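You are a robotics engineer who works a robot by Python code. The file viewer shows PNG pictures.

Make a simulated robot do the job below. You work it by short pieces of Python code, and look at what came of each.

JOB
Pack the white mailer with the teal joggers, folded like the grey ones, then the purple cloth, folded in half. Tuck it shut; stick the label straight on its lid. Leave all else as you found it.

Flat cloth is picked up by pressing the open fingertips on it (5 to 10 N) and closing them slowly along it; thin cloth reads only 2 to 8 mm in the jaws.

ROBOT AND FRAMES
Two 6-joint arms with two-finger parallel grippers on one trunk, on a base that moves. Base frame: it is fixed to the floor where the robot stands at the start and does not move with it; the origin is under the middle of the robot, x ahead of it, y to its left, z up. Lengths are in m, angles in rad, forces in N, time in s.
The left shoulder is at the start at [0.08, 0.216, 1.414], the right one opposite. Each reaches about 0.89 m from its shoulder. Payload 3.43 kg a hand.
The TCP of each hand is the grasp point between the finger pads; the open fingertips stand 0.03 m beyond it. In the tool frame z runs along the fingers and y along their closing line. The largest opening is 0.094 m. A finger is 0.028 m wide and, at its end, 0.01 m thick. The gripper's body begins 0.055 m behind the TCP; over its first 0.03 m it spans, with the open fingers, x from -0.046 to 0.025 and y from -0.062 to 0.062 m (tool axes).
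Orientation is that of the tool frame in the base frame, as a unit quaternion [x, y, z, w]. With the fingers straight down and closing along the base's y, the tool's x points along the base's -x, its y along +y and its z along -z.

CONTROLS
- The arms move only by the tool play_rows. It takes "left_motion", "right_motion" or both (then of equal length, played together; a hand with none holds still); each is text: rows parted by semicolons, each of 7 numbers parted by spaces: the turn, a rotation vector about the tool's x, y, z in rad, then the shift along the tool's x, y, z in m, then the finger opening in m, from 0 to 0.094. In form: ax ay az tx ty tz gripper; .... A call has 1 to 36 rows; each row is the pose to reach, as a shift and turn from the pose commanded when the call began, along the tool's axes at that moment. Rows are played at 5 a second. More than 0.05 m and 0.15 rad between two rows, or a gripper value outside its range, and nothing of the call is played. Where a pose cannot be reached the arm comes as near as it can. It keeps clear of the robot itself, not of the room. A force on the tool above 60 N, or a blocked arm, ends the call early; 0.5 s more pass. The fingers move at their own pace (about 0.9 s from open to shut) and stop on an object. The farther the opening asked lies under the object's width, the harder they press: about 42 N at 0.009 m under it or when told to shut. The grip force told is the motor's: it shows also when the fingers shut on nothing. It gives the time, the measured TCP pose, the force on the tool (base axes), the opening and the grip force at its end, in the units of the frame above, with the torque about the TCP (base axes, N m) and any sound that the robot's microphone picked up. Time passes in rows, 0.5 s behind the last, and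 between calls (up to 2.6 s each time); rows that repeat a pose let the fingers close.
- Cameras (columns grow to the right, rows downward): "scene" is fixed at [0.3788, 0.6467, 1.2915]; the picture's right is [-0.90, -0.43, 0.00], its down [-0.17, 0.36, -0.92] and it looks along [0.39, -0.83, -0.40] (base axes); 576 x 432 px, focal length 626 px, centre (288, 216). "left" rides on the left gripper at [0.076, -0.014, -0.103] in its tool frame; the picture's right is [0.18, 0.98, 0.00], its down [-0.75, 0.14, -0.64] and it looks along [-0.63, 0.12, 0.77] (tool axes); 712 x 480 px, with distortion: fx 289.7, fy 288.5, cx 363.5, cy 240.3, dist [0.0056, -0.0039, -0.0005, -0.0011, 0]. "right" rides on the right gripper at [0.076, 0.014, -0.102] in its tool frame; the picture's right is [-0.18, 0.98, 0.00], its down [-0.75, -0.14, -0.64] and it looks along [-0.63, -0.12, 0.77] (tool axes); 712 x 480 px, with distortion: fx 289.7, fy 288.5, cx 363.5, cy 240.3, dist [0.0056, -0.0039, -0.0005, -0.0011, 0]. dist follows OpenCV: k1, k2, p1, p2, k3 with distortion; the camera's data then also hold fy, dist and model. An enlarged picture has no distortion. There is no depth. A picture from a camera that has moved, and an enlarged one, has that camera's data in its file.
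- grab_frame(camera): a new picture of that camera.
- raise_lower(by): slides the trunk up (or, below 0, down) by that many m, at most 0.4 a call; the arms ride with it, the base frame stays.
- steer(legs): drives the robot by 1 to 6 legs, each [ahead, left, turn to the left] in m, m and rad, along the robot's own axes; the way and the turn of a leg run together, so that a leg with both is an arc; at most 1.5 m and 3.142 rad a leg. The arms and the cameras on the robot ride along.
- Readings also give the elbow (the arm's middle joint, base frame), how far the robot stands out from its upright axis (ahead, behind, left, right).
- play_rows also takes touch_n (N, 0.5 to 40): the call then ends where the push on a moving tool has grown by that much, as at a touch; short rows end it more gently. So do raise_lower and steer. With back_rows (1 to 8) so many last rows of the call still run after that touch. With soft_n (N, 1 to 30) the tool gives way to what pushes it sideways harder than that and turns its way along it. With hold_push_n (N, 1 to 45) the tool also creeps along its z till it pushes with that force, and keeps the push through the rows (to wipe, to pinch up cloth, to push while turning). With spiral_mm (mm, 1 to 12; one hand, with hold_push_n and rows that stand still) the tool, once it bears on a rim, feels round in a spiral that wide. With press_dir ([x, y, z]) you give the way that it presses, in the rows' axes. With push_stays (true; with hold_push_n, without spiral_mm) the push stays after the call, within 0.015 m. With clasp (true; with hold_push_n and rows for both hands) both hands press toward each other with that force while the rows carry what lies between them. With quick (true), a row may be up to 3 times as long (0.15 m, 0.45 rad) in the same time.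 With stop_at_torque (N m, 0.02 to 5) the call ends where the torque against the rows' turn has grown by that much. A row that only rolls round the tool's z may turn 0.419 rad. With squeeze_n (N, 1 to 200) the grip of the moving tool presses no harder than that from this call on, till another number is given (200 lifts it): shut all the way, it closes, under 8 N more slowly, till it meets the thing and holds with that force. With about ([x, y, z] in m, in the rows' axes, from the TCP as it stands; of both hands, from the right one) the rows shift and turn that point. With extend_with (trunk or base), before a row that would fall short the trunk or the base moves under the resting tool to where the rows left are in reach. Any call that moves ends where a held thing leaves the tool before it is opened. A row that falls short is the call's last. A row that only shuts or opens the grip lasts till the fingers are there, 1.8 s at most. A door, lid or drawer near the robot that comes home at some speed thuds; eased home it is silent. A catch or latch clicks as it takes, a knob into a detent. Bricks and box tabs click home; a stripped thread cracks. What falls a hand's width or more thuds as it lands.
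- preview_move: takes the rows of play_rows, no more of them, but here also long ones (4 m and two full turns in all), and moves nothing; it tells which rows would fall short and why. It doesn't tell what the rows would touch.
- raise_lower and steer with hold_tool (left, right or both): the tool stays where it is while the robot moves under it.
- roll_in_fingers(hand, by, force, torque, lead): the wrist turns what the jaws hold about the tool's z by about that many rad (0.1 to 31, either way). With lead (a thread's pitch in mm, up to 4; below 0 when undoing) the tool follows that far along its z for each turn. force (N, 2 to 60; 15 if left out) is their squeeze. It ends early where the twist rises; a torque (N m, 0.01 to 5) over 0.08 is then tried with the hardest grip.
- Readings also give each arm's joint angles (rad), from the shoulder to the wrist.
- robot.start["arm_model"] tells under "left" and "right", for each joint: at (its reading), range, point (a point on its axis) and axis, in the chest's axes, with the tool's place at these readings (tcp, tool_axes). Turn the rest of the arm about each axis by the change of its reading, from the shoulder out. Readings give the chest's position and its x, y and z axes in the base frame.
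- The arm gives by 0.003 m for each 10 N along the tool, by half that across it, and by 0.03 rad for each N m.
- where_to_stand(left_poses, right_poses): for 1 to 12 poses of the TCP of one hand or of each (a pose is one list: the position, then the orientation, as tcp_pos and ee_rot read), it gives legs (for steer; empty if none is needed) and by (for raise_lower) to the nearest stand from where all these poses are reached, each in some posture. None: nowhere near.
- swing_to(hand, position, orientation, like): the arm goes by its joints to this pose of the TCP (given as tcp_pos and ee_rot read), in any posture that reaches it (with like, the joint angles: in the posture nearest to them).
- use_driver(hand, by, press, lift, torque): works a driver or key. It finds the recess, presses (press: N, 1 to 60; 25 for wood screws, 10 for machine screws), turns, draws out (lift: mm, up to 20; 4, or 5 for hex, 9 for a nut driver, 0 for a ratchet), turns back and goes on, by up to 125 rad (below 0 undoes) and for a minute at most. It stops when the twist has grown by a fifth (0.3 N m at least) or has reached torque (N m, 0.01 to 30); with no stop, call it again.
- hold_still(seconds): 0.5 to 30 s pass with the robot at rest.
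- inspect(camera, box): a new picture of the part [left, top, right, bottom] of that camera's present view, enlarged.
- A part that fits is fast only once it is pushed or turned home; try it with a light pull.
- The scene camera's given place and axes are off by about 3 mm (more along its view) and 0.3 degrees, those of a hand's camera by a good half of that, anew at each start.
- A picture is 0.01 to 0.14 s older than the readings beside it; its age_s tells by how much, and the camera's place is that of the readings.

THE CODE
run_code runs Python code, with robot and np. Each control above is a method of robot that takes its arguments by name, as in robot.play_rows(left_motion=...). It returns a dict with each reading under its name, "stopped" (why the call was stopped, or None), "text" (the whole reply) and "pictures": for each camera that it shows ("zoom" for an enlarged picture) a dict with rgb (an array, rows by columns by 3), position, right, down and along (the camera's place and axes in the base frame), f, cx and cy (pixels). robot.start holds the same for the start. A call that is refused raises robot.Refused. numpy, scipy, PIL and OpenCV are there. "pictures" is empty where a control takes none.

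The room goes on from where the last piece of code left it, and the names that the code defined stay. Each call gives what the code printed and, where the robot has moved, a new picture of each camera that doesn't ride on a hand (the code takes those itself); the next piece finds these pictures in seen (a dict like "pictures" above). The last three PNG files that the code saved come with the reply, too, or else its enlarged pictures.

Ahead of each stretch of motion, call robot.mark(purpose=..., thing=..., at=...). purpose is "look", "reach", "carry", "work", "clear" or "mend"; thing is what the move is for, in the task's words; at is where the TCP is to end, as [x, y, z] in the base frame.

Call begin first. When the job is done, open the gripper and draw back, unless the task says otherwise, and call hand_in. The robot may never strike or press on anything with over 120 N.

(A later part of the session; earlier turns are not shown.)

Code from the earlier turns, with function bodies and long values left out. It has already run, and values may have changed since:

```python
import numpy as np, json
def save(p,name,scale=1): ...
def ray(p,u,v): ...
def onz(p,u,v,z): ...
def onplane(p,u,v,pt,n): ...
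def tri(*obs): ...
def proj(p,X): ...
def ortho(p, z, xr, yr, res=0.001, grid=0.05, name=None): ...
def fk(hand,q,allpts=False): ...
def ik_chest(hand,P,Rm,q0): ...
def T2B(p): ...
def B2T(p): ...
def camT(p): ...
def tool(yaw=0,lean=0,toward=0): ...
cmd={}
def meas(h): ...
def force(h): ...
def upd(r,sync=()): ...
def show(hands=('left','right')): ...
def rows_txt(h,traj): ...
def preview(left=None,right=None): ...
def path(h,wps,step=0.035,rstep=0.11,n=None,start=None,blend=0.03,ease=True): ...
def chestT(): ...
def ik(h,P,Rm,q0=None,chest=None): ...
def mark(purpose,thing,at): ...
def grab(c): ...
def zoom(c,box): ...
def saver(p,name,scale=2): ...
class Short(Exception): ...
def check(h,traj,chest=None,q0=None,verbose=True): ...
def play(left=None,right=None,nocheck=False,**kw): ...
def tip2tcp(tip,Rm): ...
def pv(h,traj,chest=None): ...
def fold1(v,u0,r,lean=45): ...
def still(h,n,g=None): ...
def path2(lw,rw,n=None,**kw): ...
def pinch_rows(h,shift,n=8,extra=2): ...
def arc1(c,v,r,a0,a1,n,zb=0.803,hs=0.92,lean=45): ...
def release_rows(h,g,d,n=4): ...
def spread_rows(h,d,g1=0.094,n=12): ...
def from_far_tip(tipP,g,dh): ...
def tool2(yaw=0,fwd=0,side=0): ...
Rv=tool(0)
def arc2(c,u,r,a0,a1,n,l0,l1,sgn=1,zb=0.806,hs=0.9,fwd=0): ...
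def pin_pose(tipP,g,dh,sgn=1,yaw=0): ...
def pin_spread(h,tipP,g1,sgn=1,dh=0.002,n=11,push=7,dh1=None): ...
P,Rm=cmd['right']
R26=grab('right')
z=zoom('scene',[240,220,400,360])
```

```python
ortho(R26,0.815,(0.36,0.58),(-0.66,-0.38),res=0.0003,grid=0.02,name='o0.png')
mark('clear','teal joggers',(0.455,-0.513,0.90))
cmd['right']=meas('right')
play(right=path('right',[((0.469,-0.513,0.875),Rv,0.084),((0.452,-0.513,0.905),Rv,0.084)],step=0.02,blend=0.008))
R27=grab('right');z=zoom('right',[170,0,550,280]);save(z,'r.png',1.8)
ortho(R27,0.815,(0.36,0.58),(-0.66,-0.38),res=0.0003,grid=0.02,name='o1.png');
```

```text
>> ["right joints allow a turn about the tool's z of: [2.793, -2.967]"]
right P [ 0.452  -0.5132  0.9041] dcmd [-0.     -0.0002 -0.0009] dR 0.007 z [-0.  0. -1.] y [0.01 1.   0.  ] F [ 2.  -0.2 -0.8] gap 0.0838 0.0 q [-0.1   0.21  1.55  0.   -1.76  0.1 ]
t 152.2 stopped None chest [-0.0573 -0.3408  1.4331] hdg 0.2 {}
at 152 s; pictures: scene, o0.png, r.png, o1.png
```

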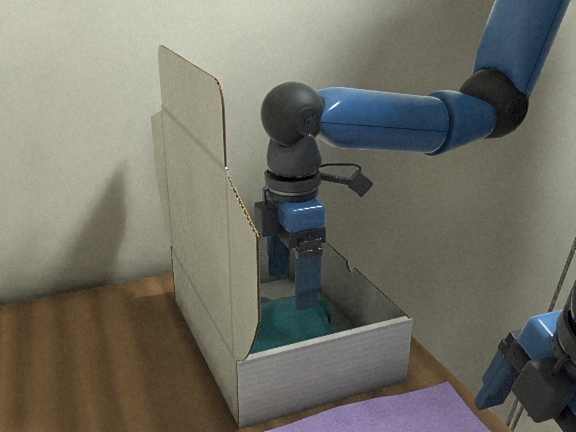

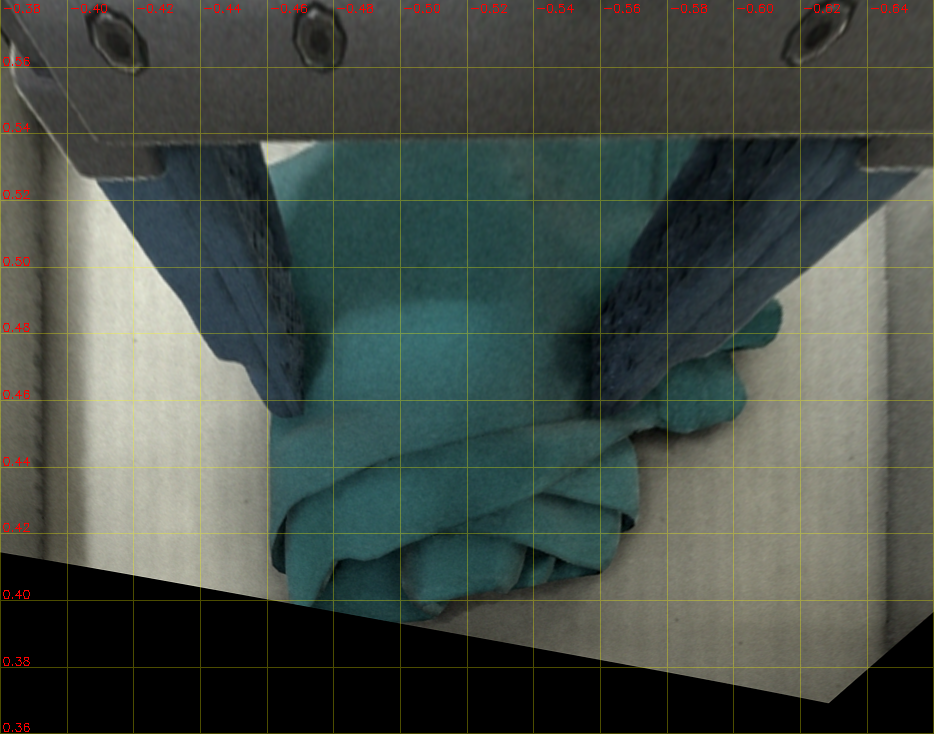

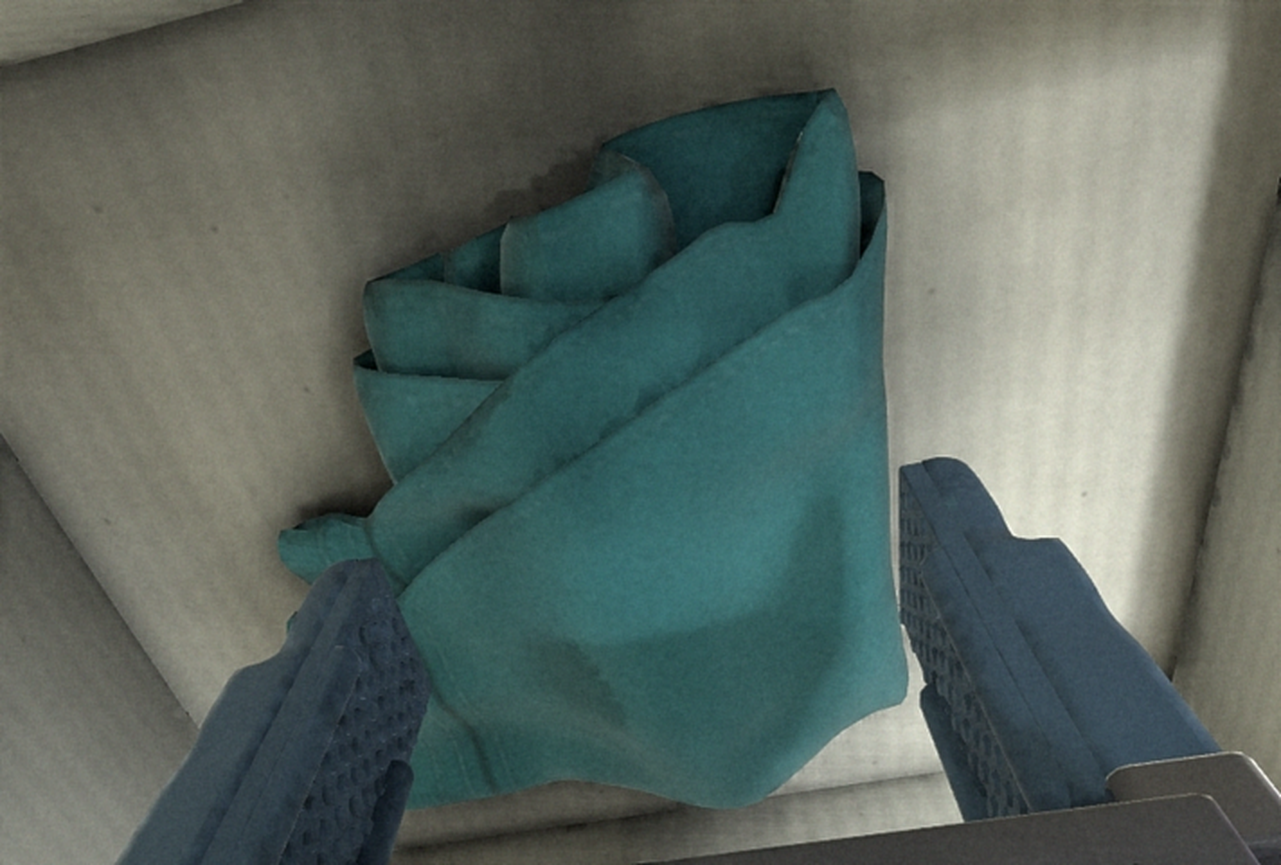

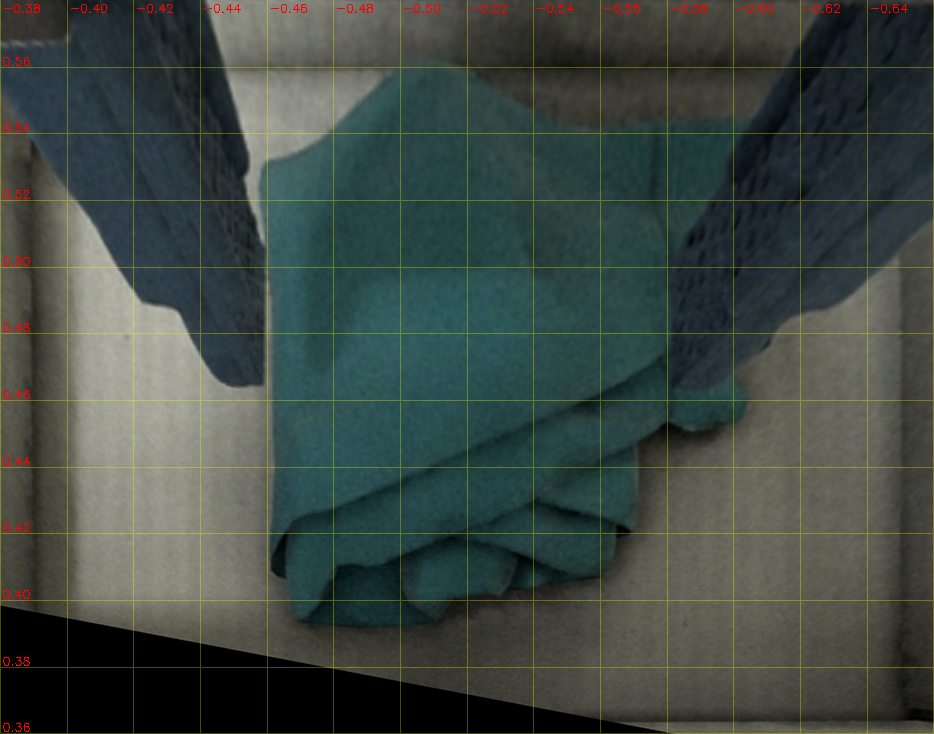

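```python
mark('mend','teal joggers',(0.432,-0.517,0.845))
play(right=path('right',[((0.432,-0.517,0.875),Rv,0.056),((0.432,-0.517,0.852),Rv,0.056)],step=0.015,blend=0.005),quiet=True)
play(right=still('right',8),hold_push_n=9)
R28=grab('right');z=zoom('right',[170,0,550,280]);save(z,'r0.png',1.5)
P,Rm=cmd['right']
play(right=[(P+[0.0005*k,0,0],Rm,g) for k,g in enumerate(np.linspace(0.06,0.094,7))],hold_push_n=9)
R28=grab('right');z=zoom('right',[170,0,550,280]);save(z,'r.png',1.8)
ortho(R28,0.812,(0.36,0.58),(-0.66,-0.38),res=0.0003,grid=0.02,name='o1.png');
```

```text
>> ['left_mean force: [-0.56, -0.27, -2.02]', 'right_mean force: [-0.08, -1.14, 5.91]', "right joints allow a turn about the tool's z of: [2.793, -2.967]"]
right P [ 0.4325 -0.5165  0.8476] dcmd [0. 0. 0.] dR 0.000 z [ 0.  0. -1.] y [0.01 1.   0.  ] F [-0.7 -1.2  7.6] gap 0.056 0.2 q [-0.09  0.16  1.44  0.   -1.6   0.1 ]
t 155.8 stopped None chest [-0.0586 -0.3406  1.4331] hdg 0.2 {}
>> ["right joints allow a turn about the tool's z of: [2.793, -2.967]"]
right P [ 0.4351 -0.5157  0.8415] dcmd [0. 0. 0.] dR 0.000 z [-0.  0. -1.] y [-0.  1.  0.] F [-1.9 -0.5  8.2] gap 0.0932 0.0 q [-0.09  0.17  1.4   0.   -1.58  0.1 ]
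t 158.8 stopped None chest [-0.0585 -0.3401  1.4331] hdg 0.2 {}
at 159 s; pictures: scene, r0.png, r.png, o1.png
```

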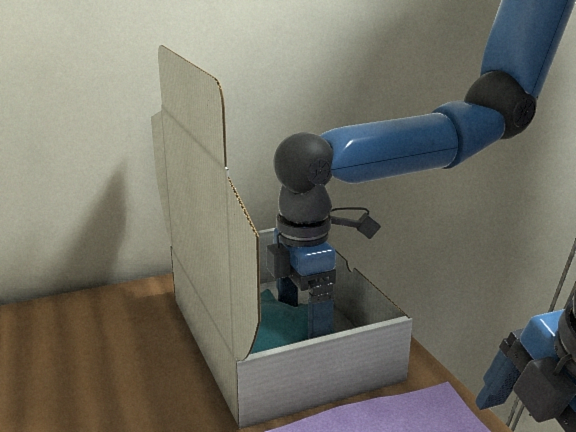

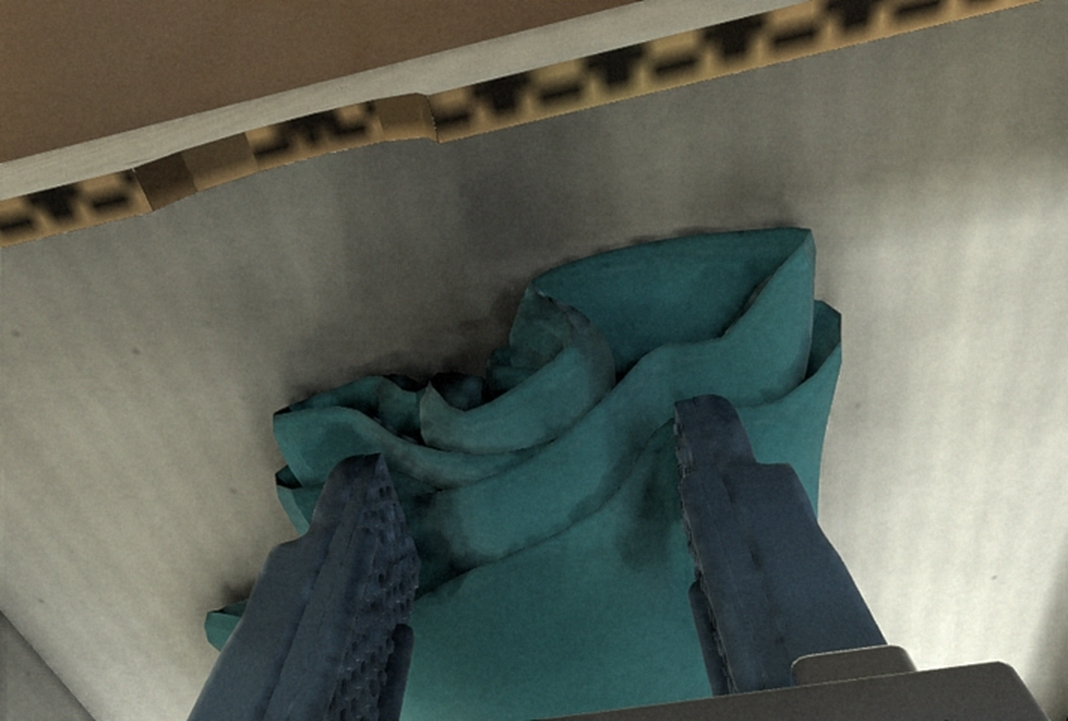

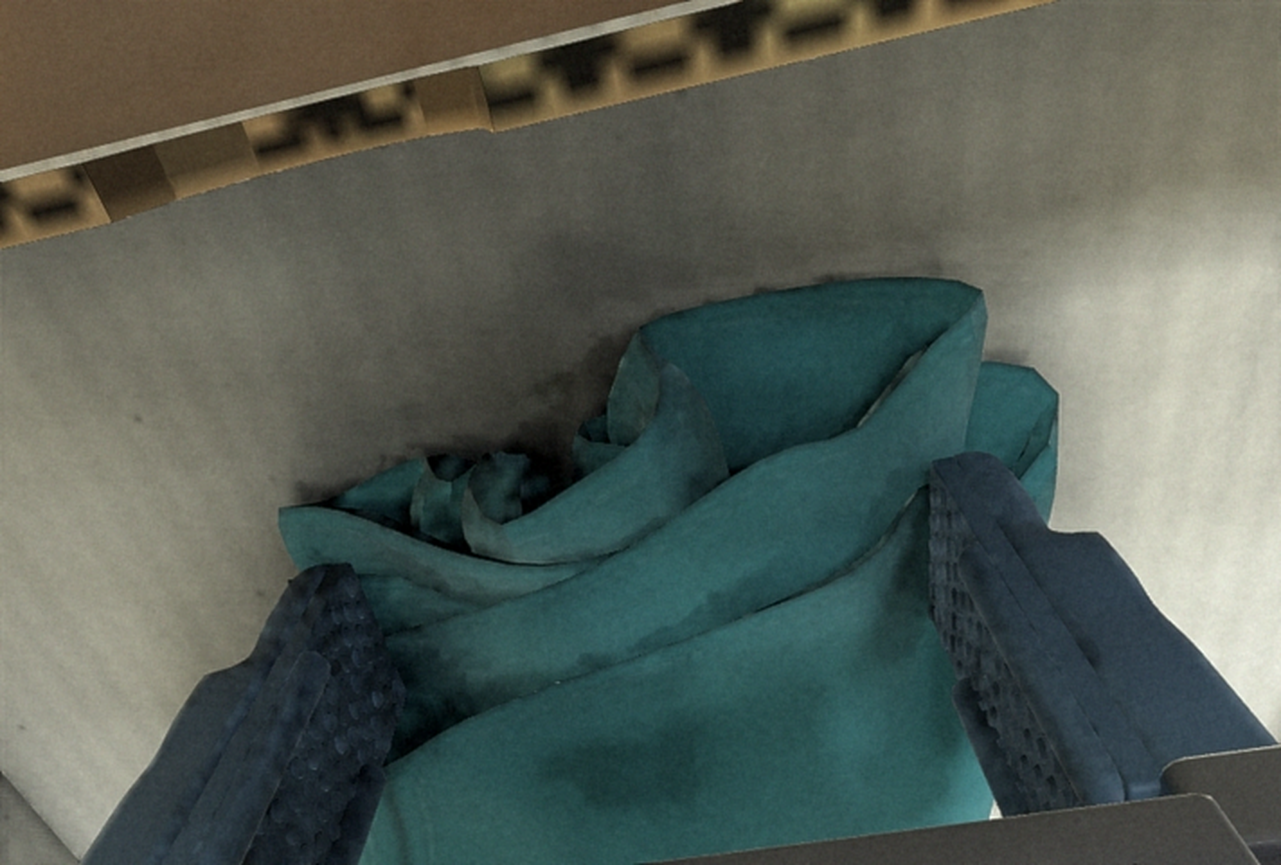

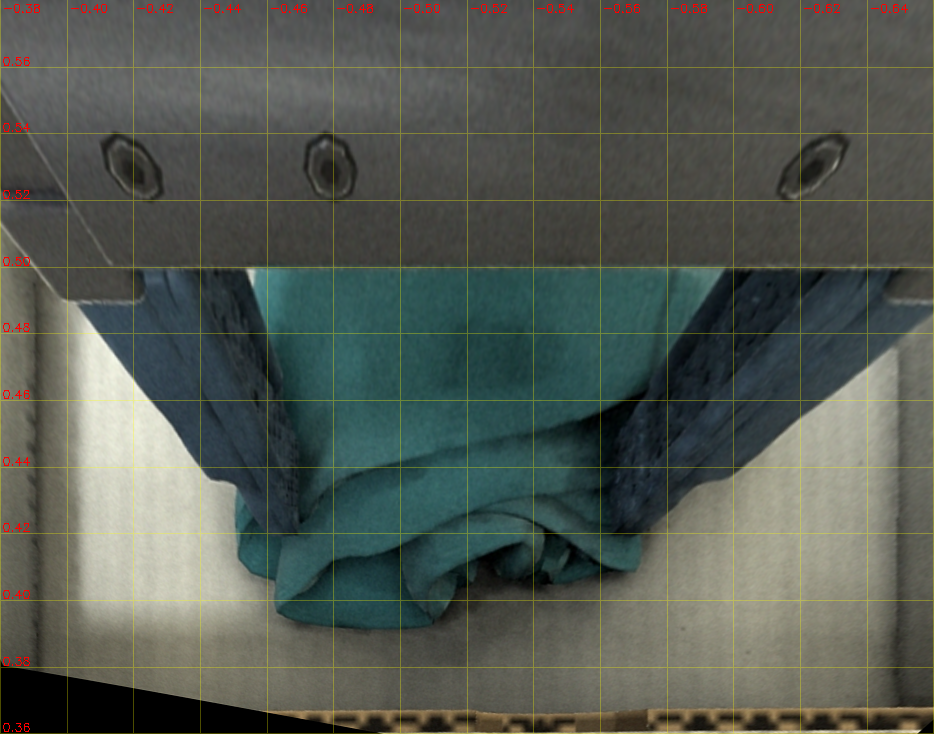

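```python
cmd['right']=meas('right');P,Rm=cmd['right']
Rg=tool2(0,0,10)
mark('mend','teal joggers',(0.428,-0.57,0.838))
play(right=path('right',[(P+[0,0,0.035],Rv,0.094),((0.432,-0.55,0.888),tool2(0,0,6),0.06),((0.428,-0.575,0.878),Rg,0.04)],step=0.018,blend=0.008))
R29=grab('right');z=zoom('right',[220,20,600,290]);save(z,'r.png',2)
ortho(R29,0.812,(0.36,0.58),(-0.66,-0.38),res=0.0003,grid=0.02,name='o1.png');
z=zoom('scene',[240,220,400,360]);save(z,'s.png',1.5)
```

```text
>> ["right joints allow a turn about the tool's z of: [2.967, -2.793]"]
right P [ 0.4279 -0.5759  0.8745] dcmd [-0.0001 -0.0009 -0.0035] dR 0.004 z [ 0.    0.18 -0.98] y [0.   0.98 0.18] F [ 0.5 -0.4  0. ] gap 0.04 0.0 q [ 0.14  0.14  1.53  0.18 -1.7  -0.11]
t 161.1 stopped None chest [-0.0575 -0.3408  1.4331] hdg 0.2 {}
at 161 s; pictures: scene, r.png, o1.png, s.png
```

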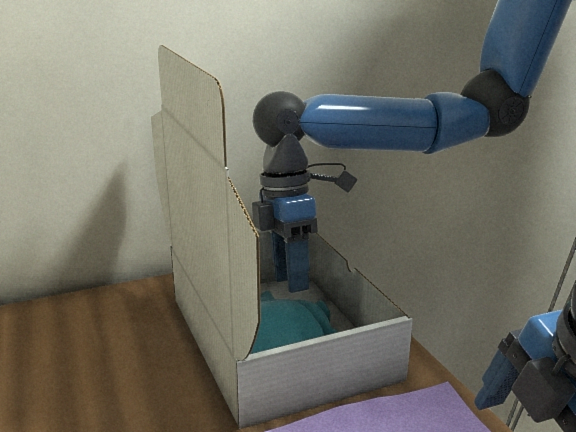

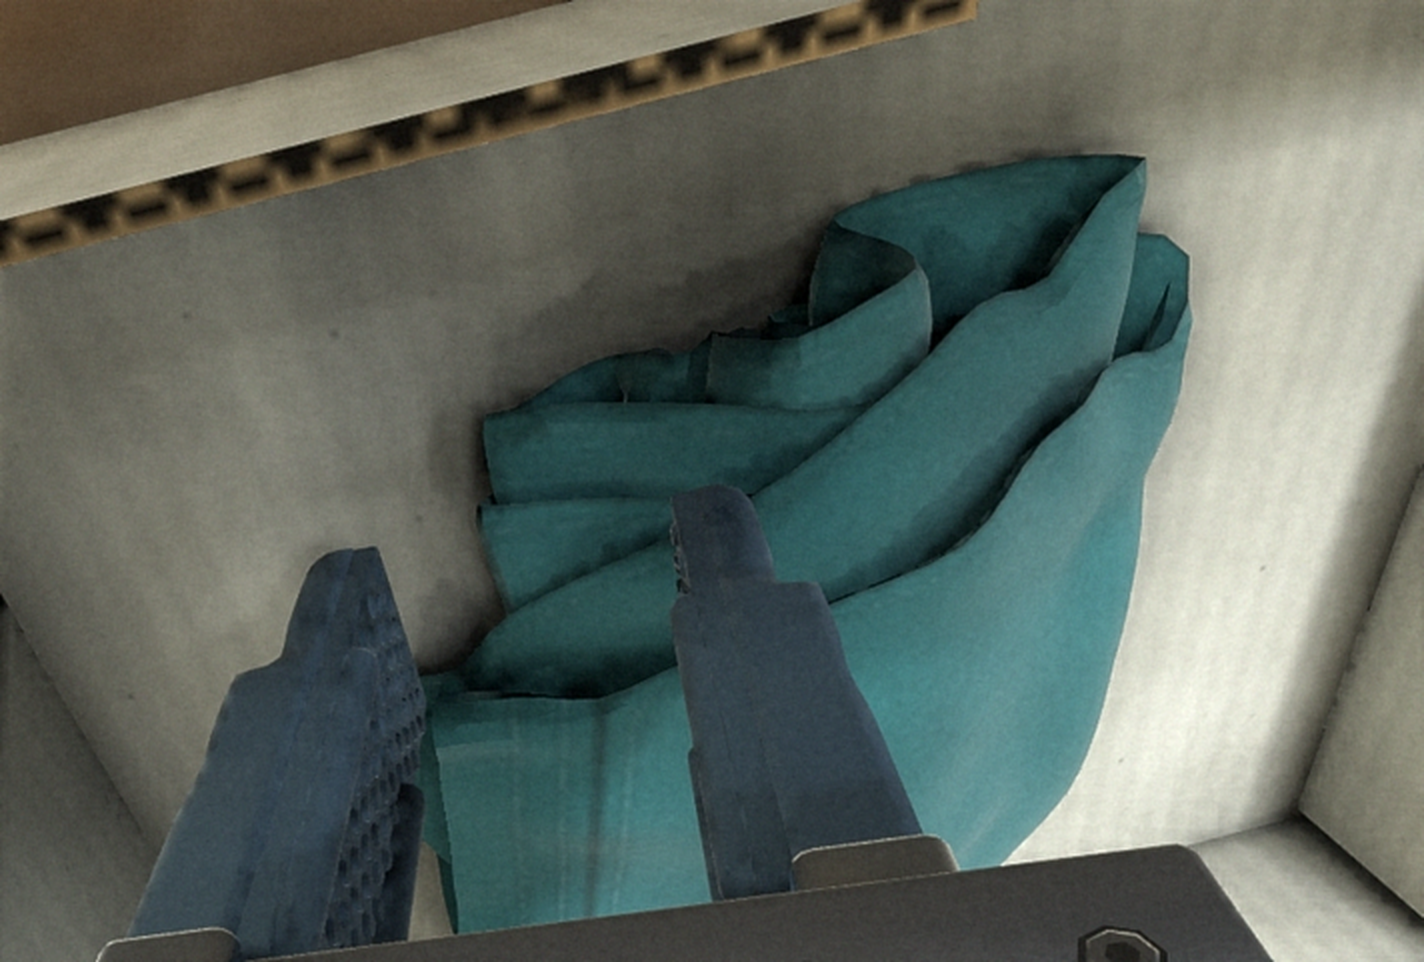

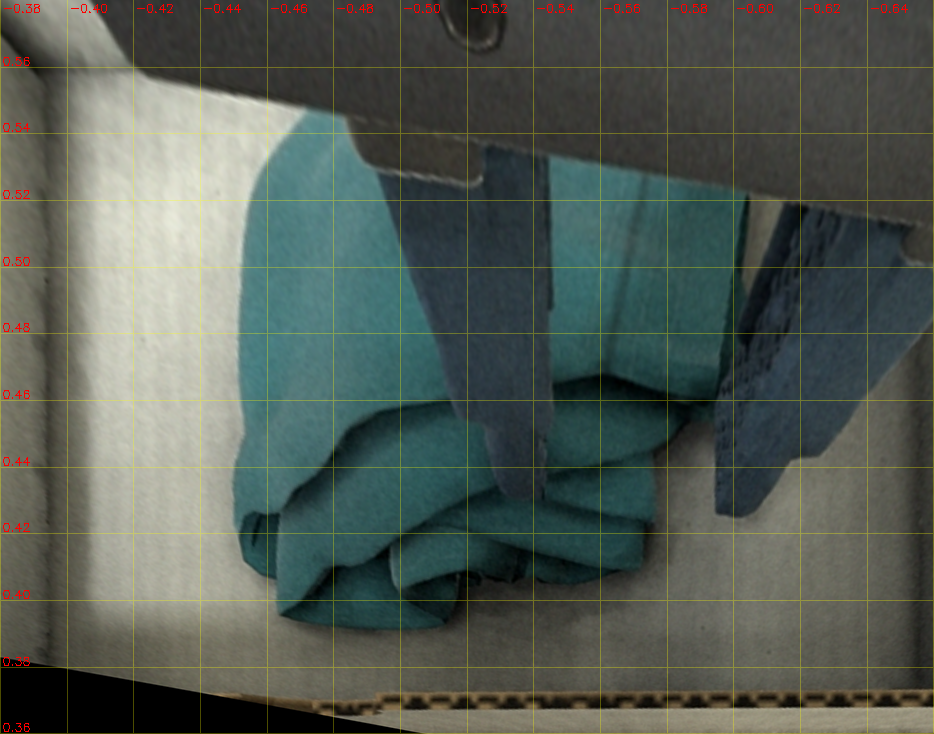

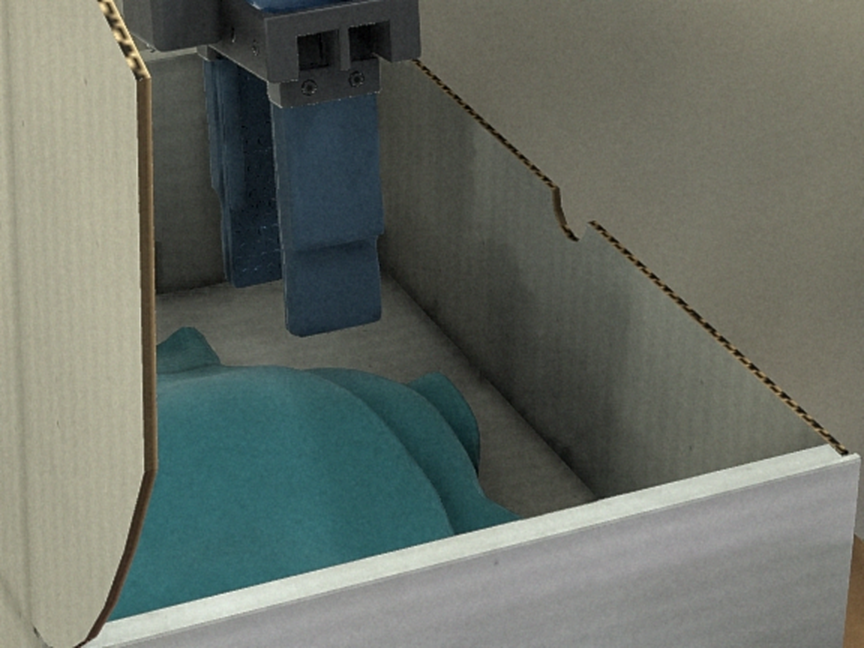

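```python
cmd['right']=meas('right')
play(right=path('right',[(tip2tcp((0.424,-0.570,0.83),Rg),Rg,0.032),(tip2tcp((0.424,-0.568,0.814),Rg),Rg,0.032)],step=0.012,blend=0.004),quiet=True)
play(right=still('right',6),hold_push_n=5)
z=zoom('right',[260,70,520,260]);save(z,'r0.png',1.5)
play(right=pinch_rows('right',(0,0.011,0),n=7,extra=3),hold_push_n=4)
z=zoom('right',[260,70,520,260]);save(z,'r.png',1.8)
```

```text
>> ['left_mean force: [-0.35, 0.43, -2.1]', 'right_mean force: [0.97, -1.63, 3.52]', "right joints allow a turn about the tool's z of: [3.142, -2.793]"]
right P [ 0.4241 -0.5735  0.8428] dcmd [0. 0. 0.] dR 0.000 z [ 0.    0.18 -0.98] y [0.   0.98 0.18] F [-0.6 -1.7  3.8] gap 0.032 0.1 q [ 0.14  0.14  1.44  0.18 -1.6  -0.13]
t 163.9 stopped None chest [-0.0578 -0.3408  1.4331] hdg 0.2 {}
>> ['left_mean force: [-0.33, 0.42, -2.13]', 'right_mean force: [1.82, -1.37, 3.28]', "right joints allow a turn about the tool's z of: [2.967, -2.793]"]
right P [ 0.4239 -0.5628  0.8427] dcmd [0. 0. 0.] dR 0.000 z [ 0.01  0.18 -0.98] y [0.   0.98 0.18] F [-0.3 -2.2  4. ] gap 0.0043 8.3 q [ 0.11  0.13  1.45  0.18 -1.59 -0.1 ]
t 166.1 stopped None chest [-0.0581 -0.3408  1.4331] hdg 0.2 {}
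at 166 s; pictures: scene, r0.png, r.png
```

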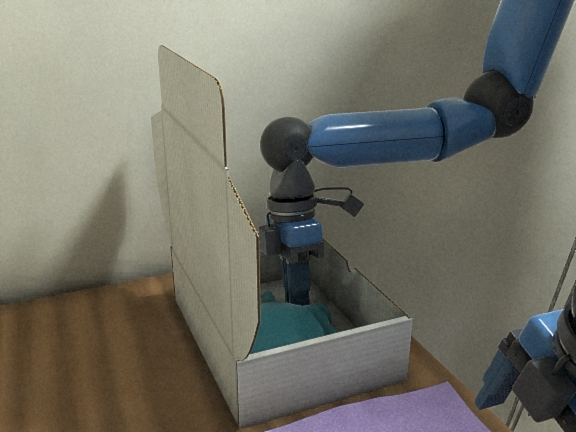

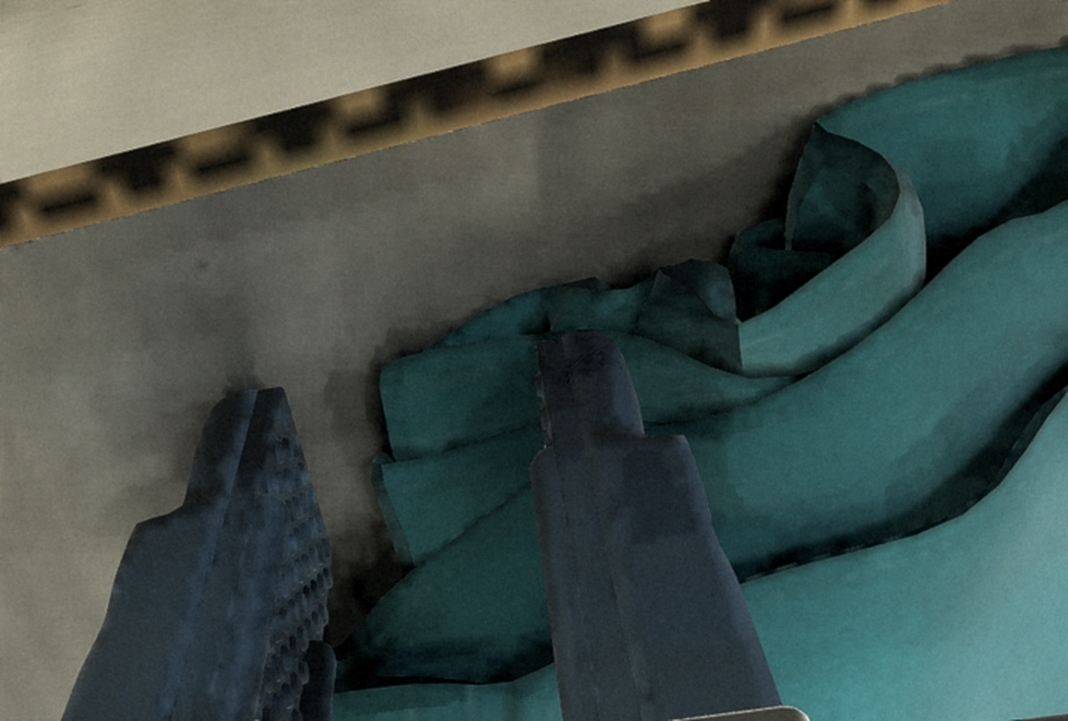

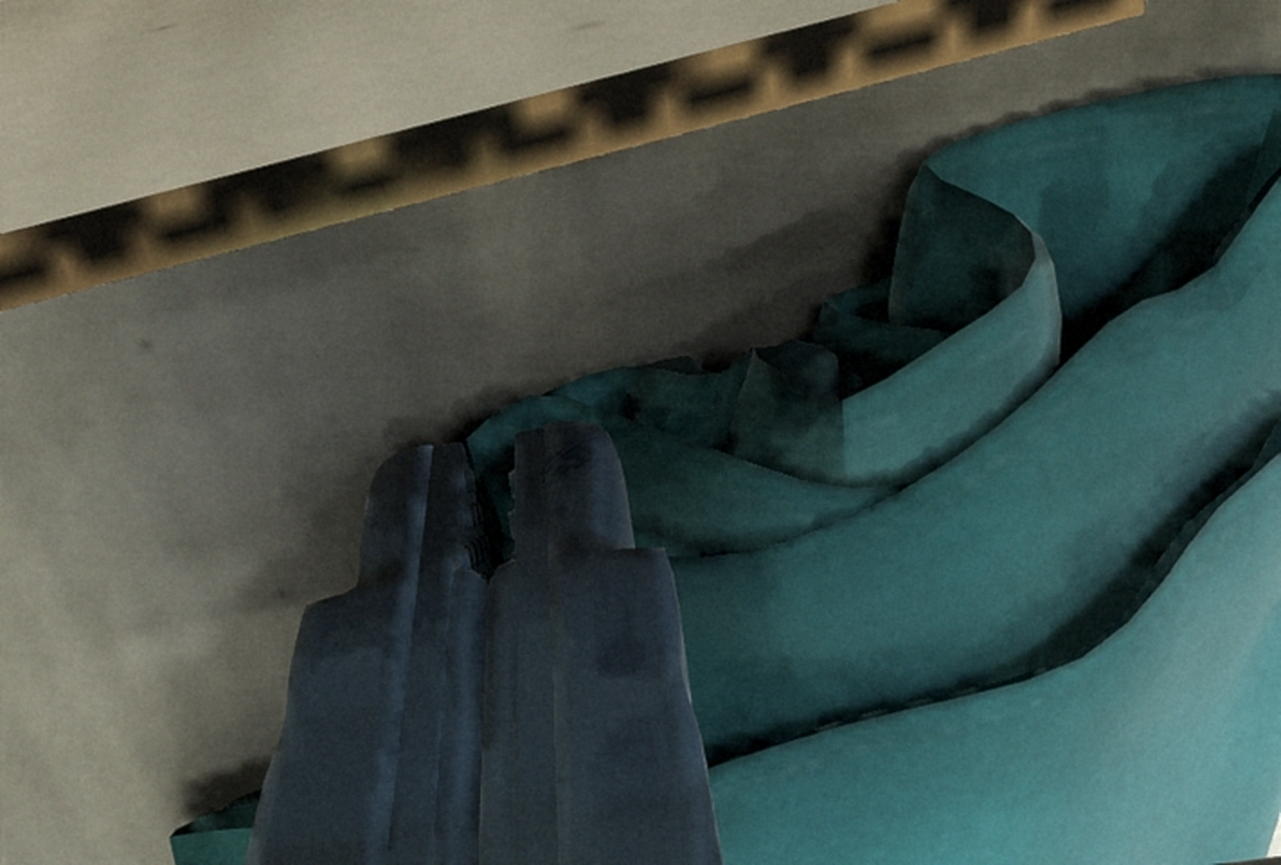

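```python
cmd['right']=meas('right');P,Rm=cmd['right']
Rh=tool2(0,0,5)
play(right=path('right',[(tip2tcp((0.424,-0.563,0.825),Rg),Rg,0),(tip2tcp((0.422,-0.59,0.826),Rh),Rh,0)],step=0.008,blend=0.004))
R30=grab('right');z=zoom('right',[240,40,600,290]);save(z,'r.png',2)
ortho(R30,0.812,(0.36,0.58),(-0.66,-0.38),res=0.0003,grid=0.02,name='o1.png');
```

```text
>> ["right joints allow a turn about the tool's z of: [3.142, -2.793]"]
right P [ 0.4223 -0.5923  0.8552] dcmd [ 0.0003  0.0003 -0.0007] dR 0.011 z [-0.01  0.09 -1.  ] y [-0.    1.    0.09] F [ 1.9  1.7 -1.3] gap 0.0037 5.8 q [ 0.14  0.14  1.49  0.09 -1.65 -0.13]
t 168.0 stopped None chest [-0.0576 -0.3409  1.4331] hdg 0.2 {}
at 168 s; pictures: scene, r.png, o1.png
```

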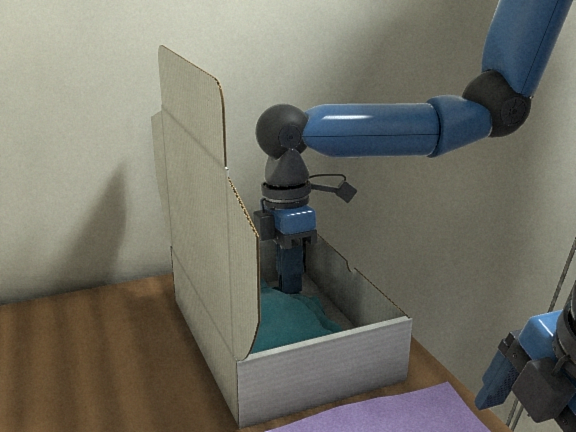

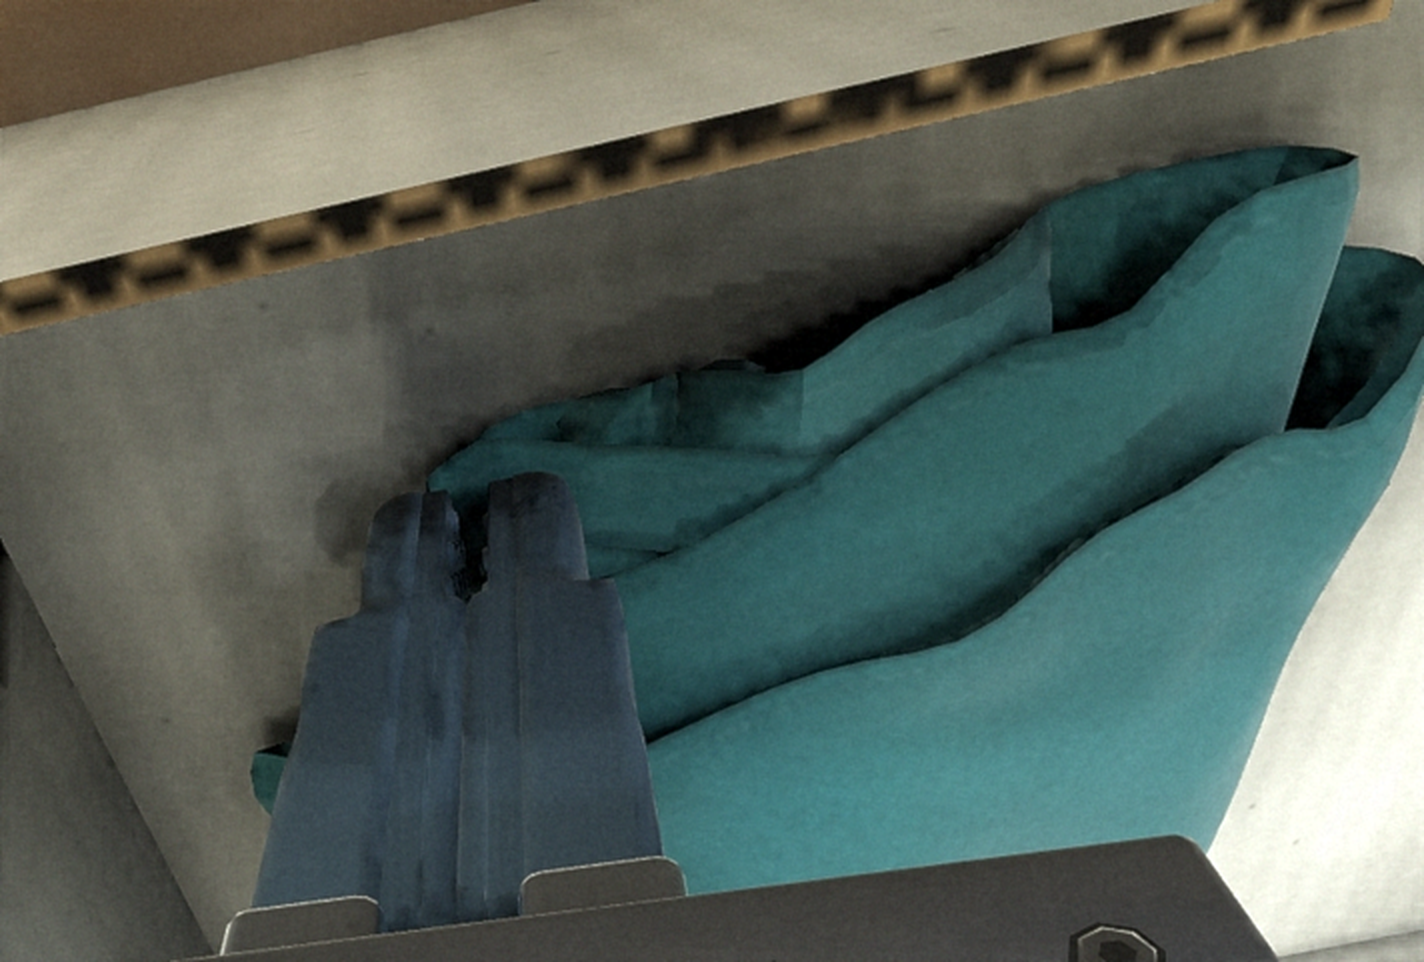

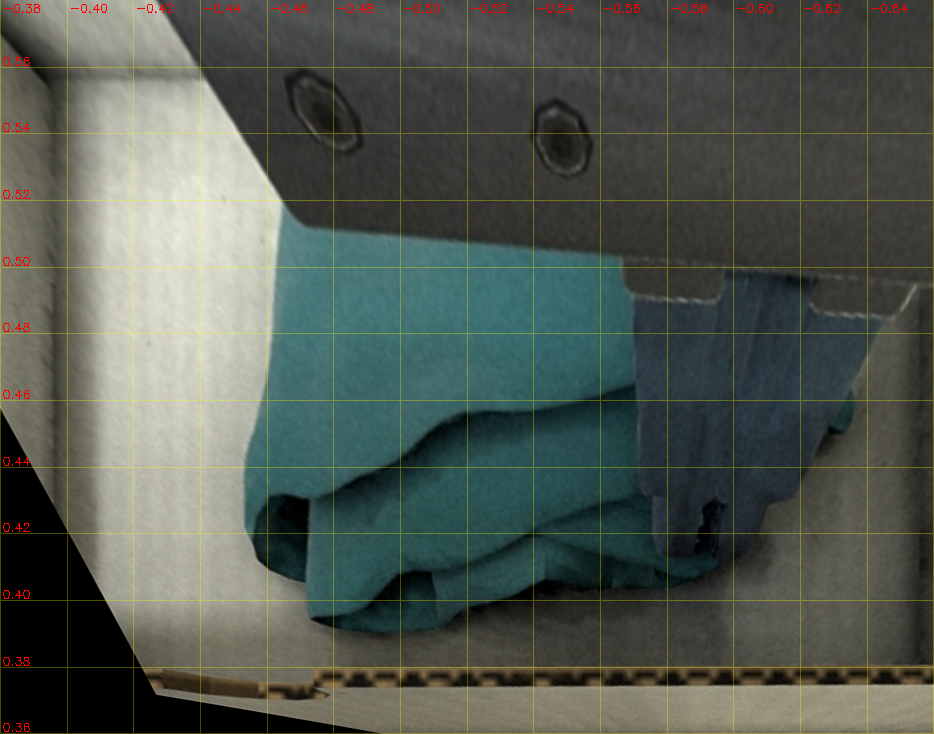

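```python
Rh2=tool2(0,0,3)
play(right=path('right',[(tip2tcp((0.420,-0.604,0.825),Rh2),Rh2,0)],step=0.006))
R31=grab('right');z=zoom('right',[260,40,640,290]);save(z,'r.png',2)
ortho(R31,0.812,(0.36,0.58),(-0.66,-0.38),res=0.0003,grid=0.02,name='o1.png');
z=zoom('scene',[240,220,400,360]);save(z,'s.png',1.5)
```

```text
>> ["right joints allow a turn about the tool's z of: [3.142, -2.793]"]
right P [ 0.4205 -0.6052  0.8544] dcmd [ 0.0005  0.0004 -0.0006] dR 0.006 z [-0.01  0.05 -1.  ] y [-0.    1.    0.05] F [1.7 2.  1.4] gap 0.0037 6.2 q [ 0.15  0.13  1.5   0.05 -1.64 -0.15]
t 170.3 stopped None chest [-0.0574 -0.3408  1.4331] hdg 0.2 {}
at 170 s; pictures: scene, r.png, o1.png, s.png
```

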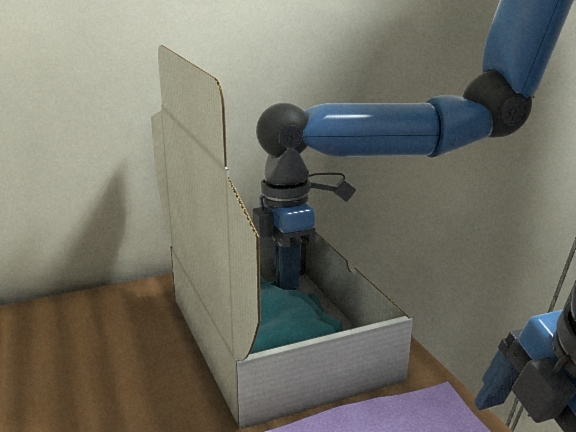

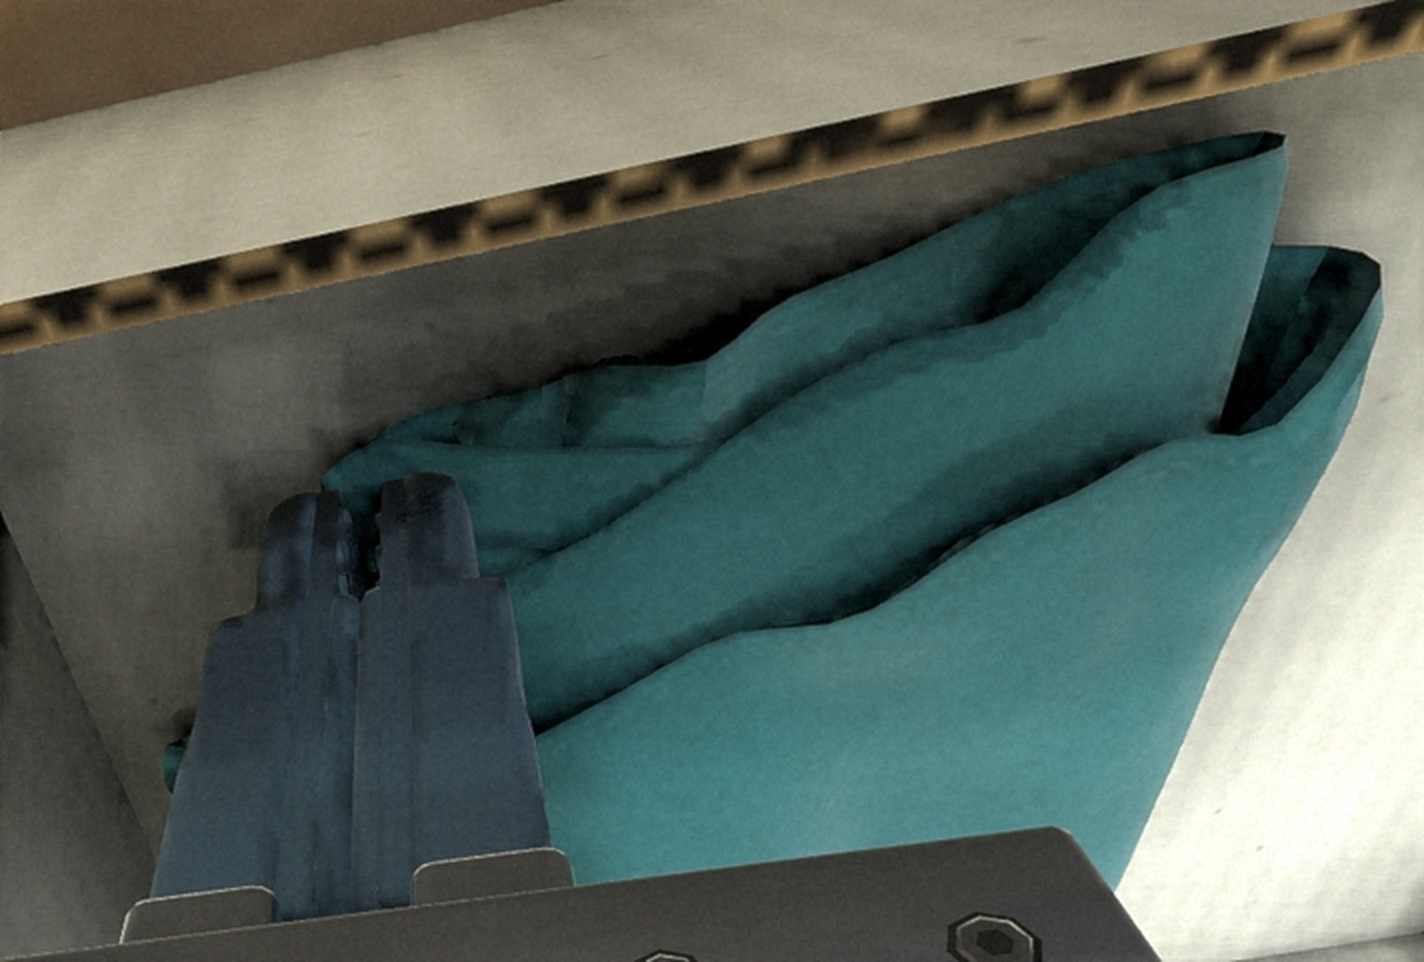

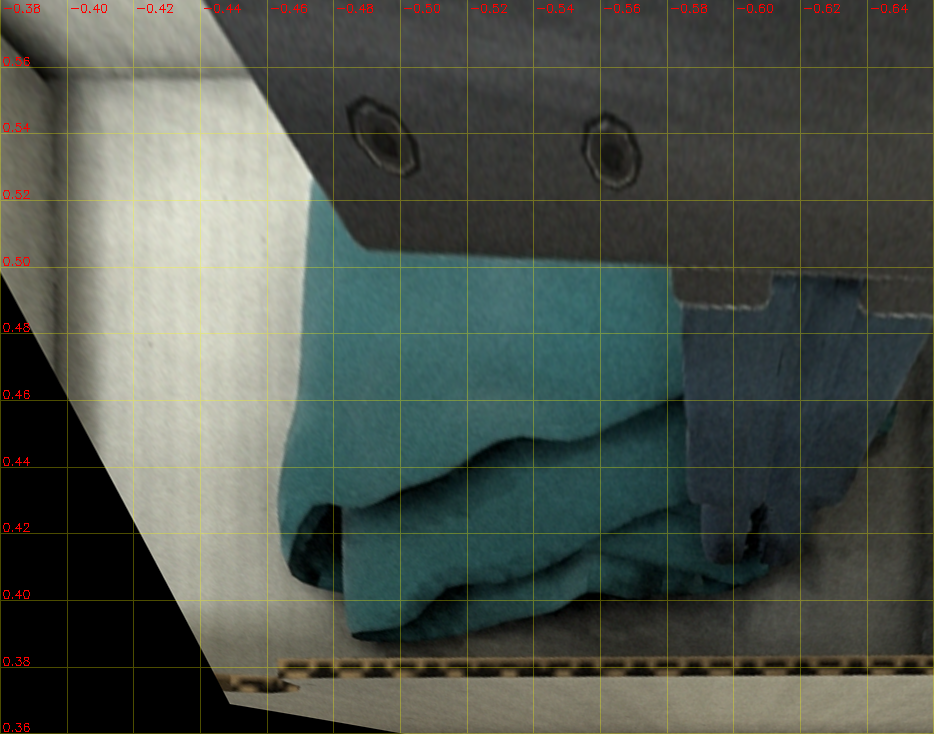

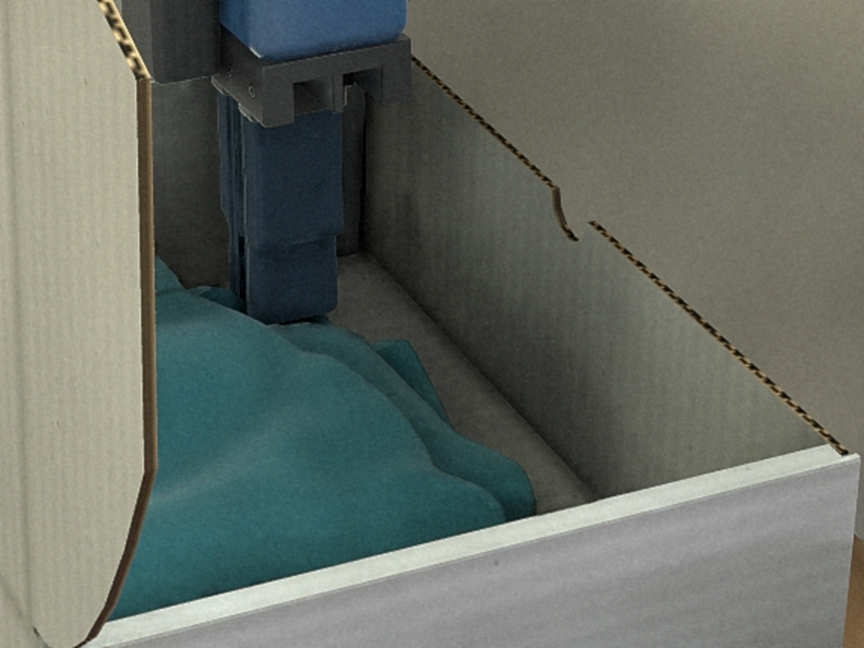

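```python
ZS=zoom('scene',[250,270,350,345]);save(ZS,'s.png',2)
ZR=zoom('right',[330,40,640,290]);save(ZR,'r.png',2)
for v in(-0.53,-0.55,-0.57): print(v,onplane(z,215/1.5,310/1.5,(0,v,0),(0,1,0)),onplane(z,275/1.5,352/1.5,(0,v,0),(0,1,0)))
```

```text
-0.53 [ 0.4693 -0.53    0.8711] [ 0.4505 -0.53    0.8528]
-0.55 [ 0.4616 -0.55    0.8588] [ 0.4422 -0.55    0.8399]
-0.57 [ 0.4538 -0.57    0.8465] [ 0.4339 -0.57    0.827 ]
at 170 s; pictures: s.png, r.png
```

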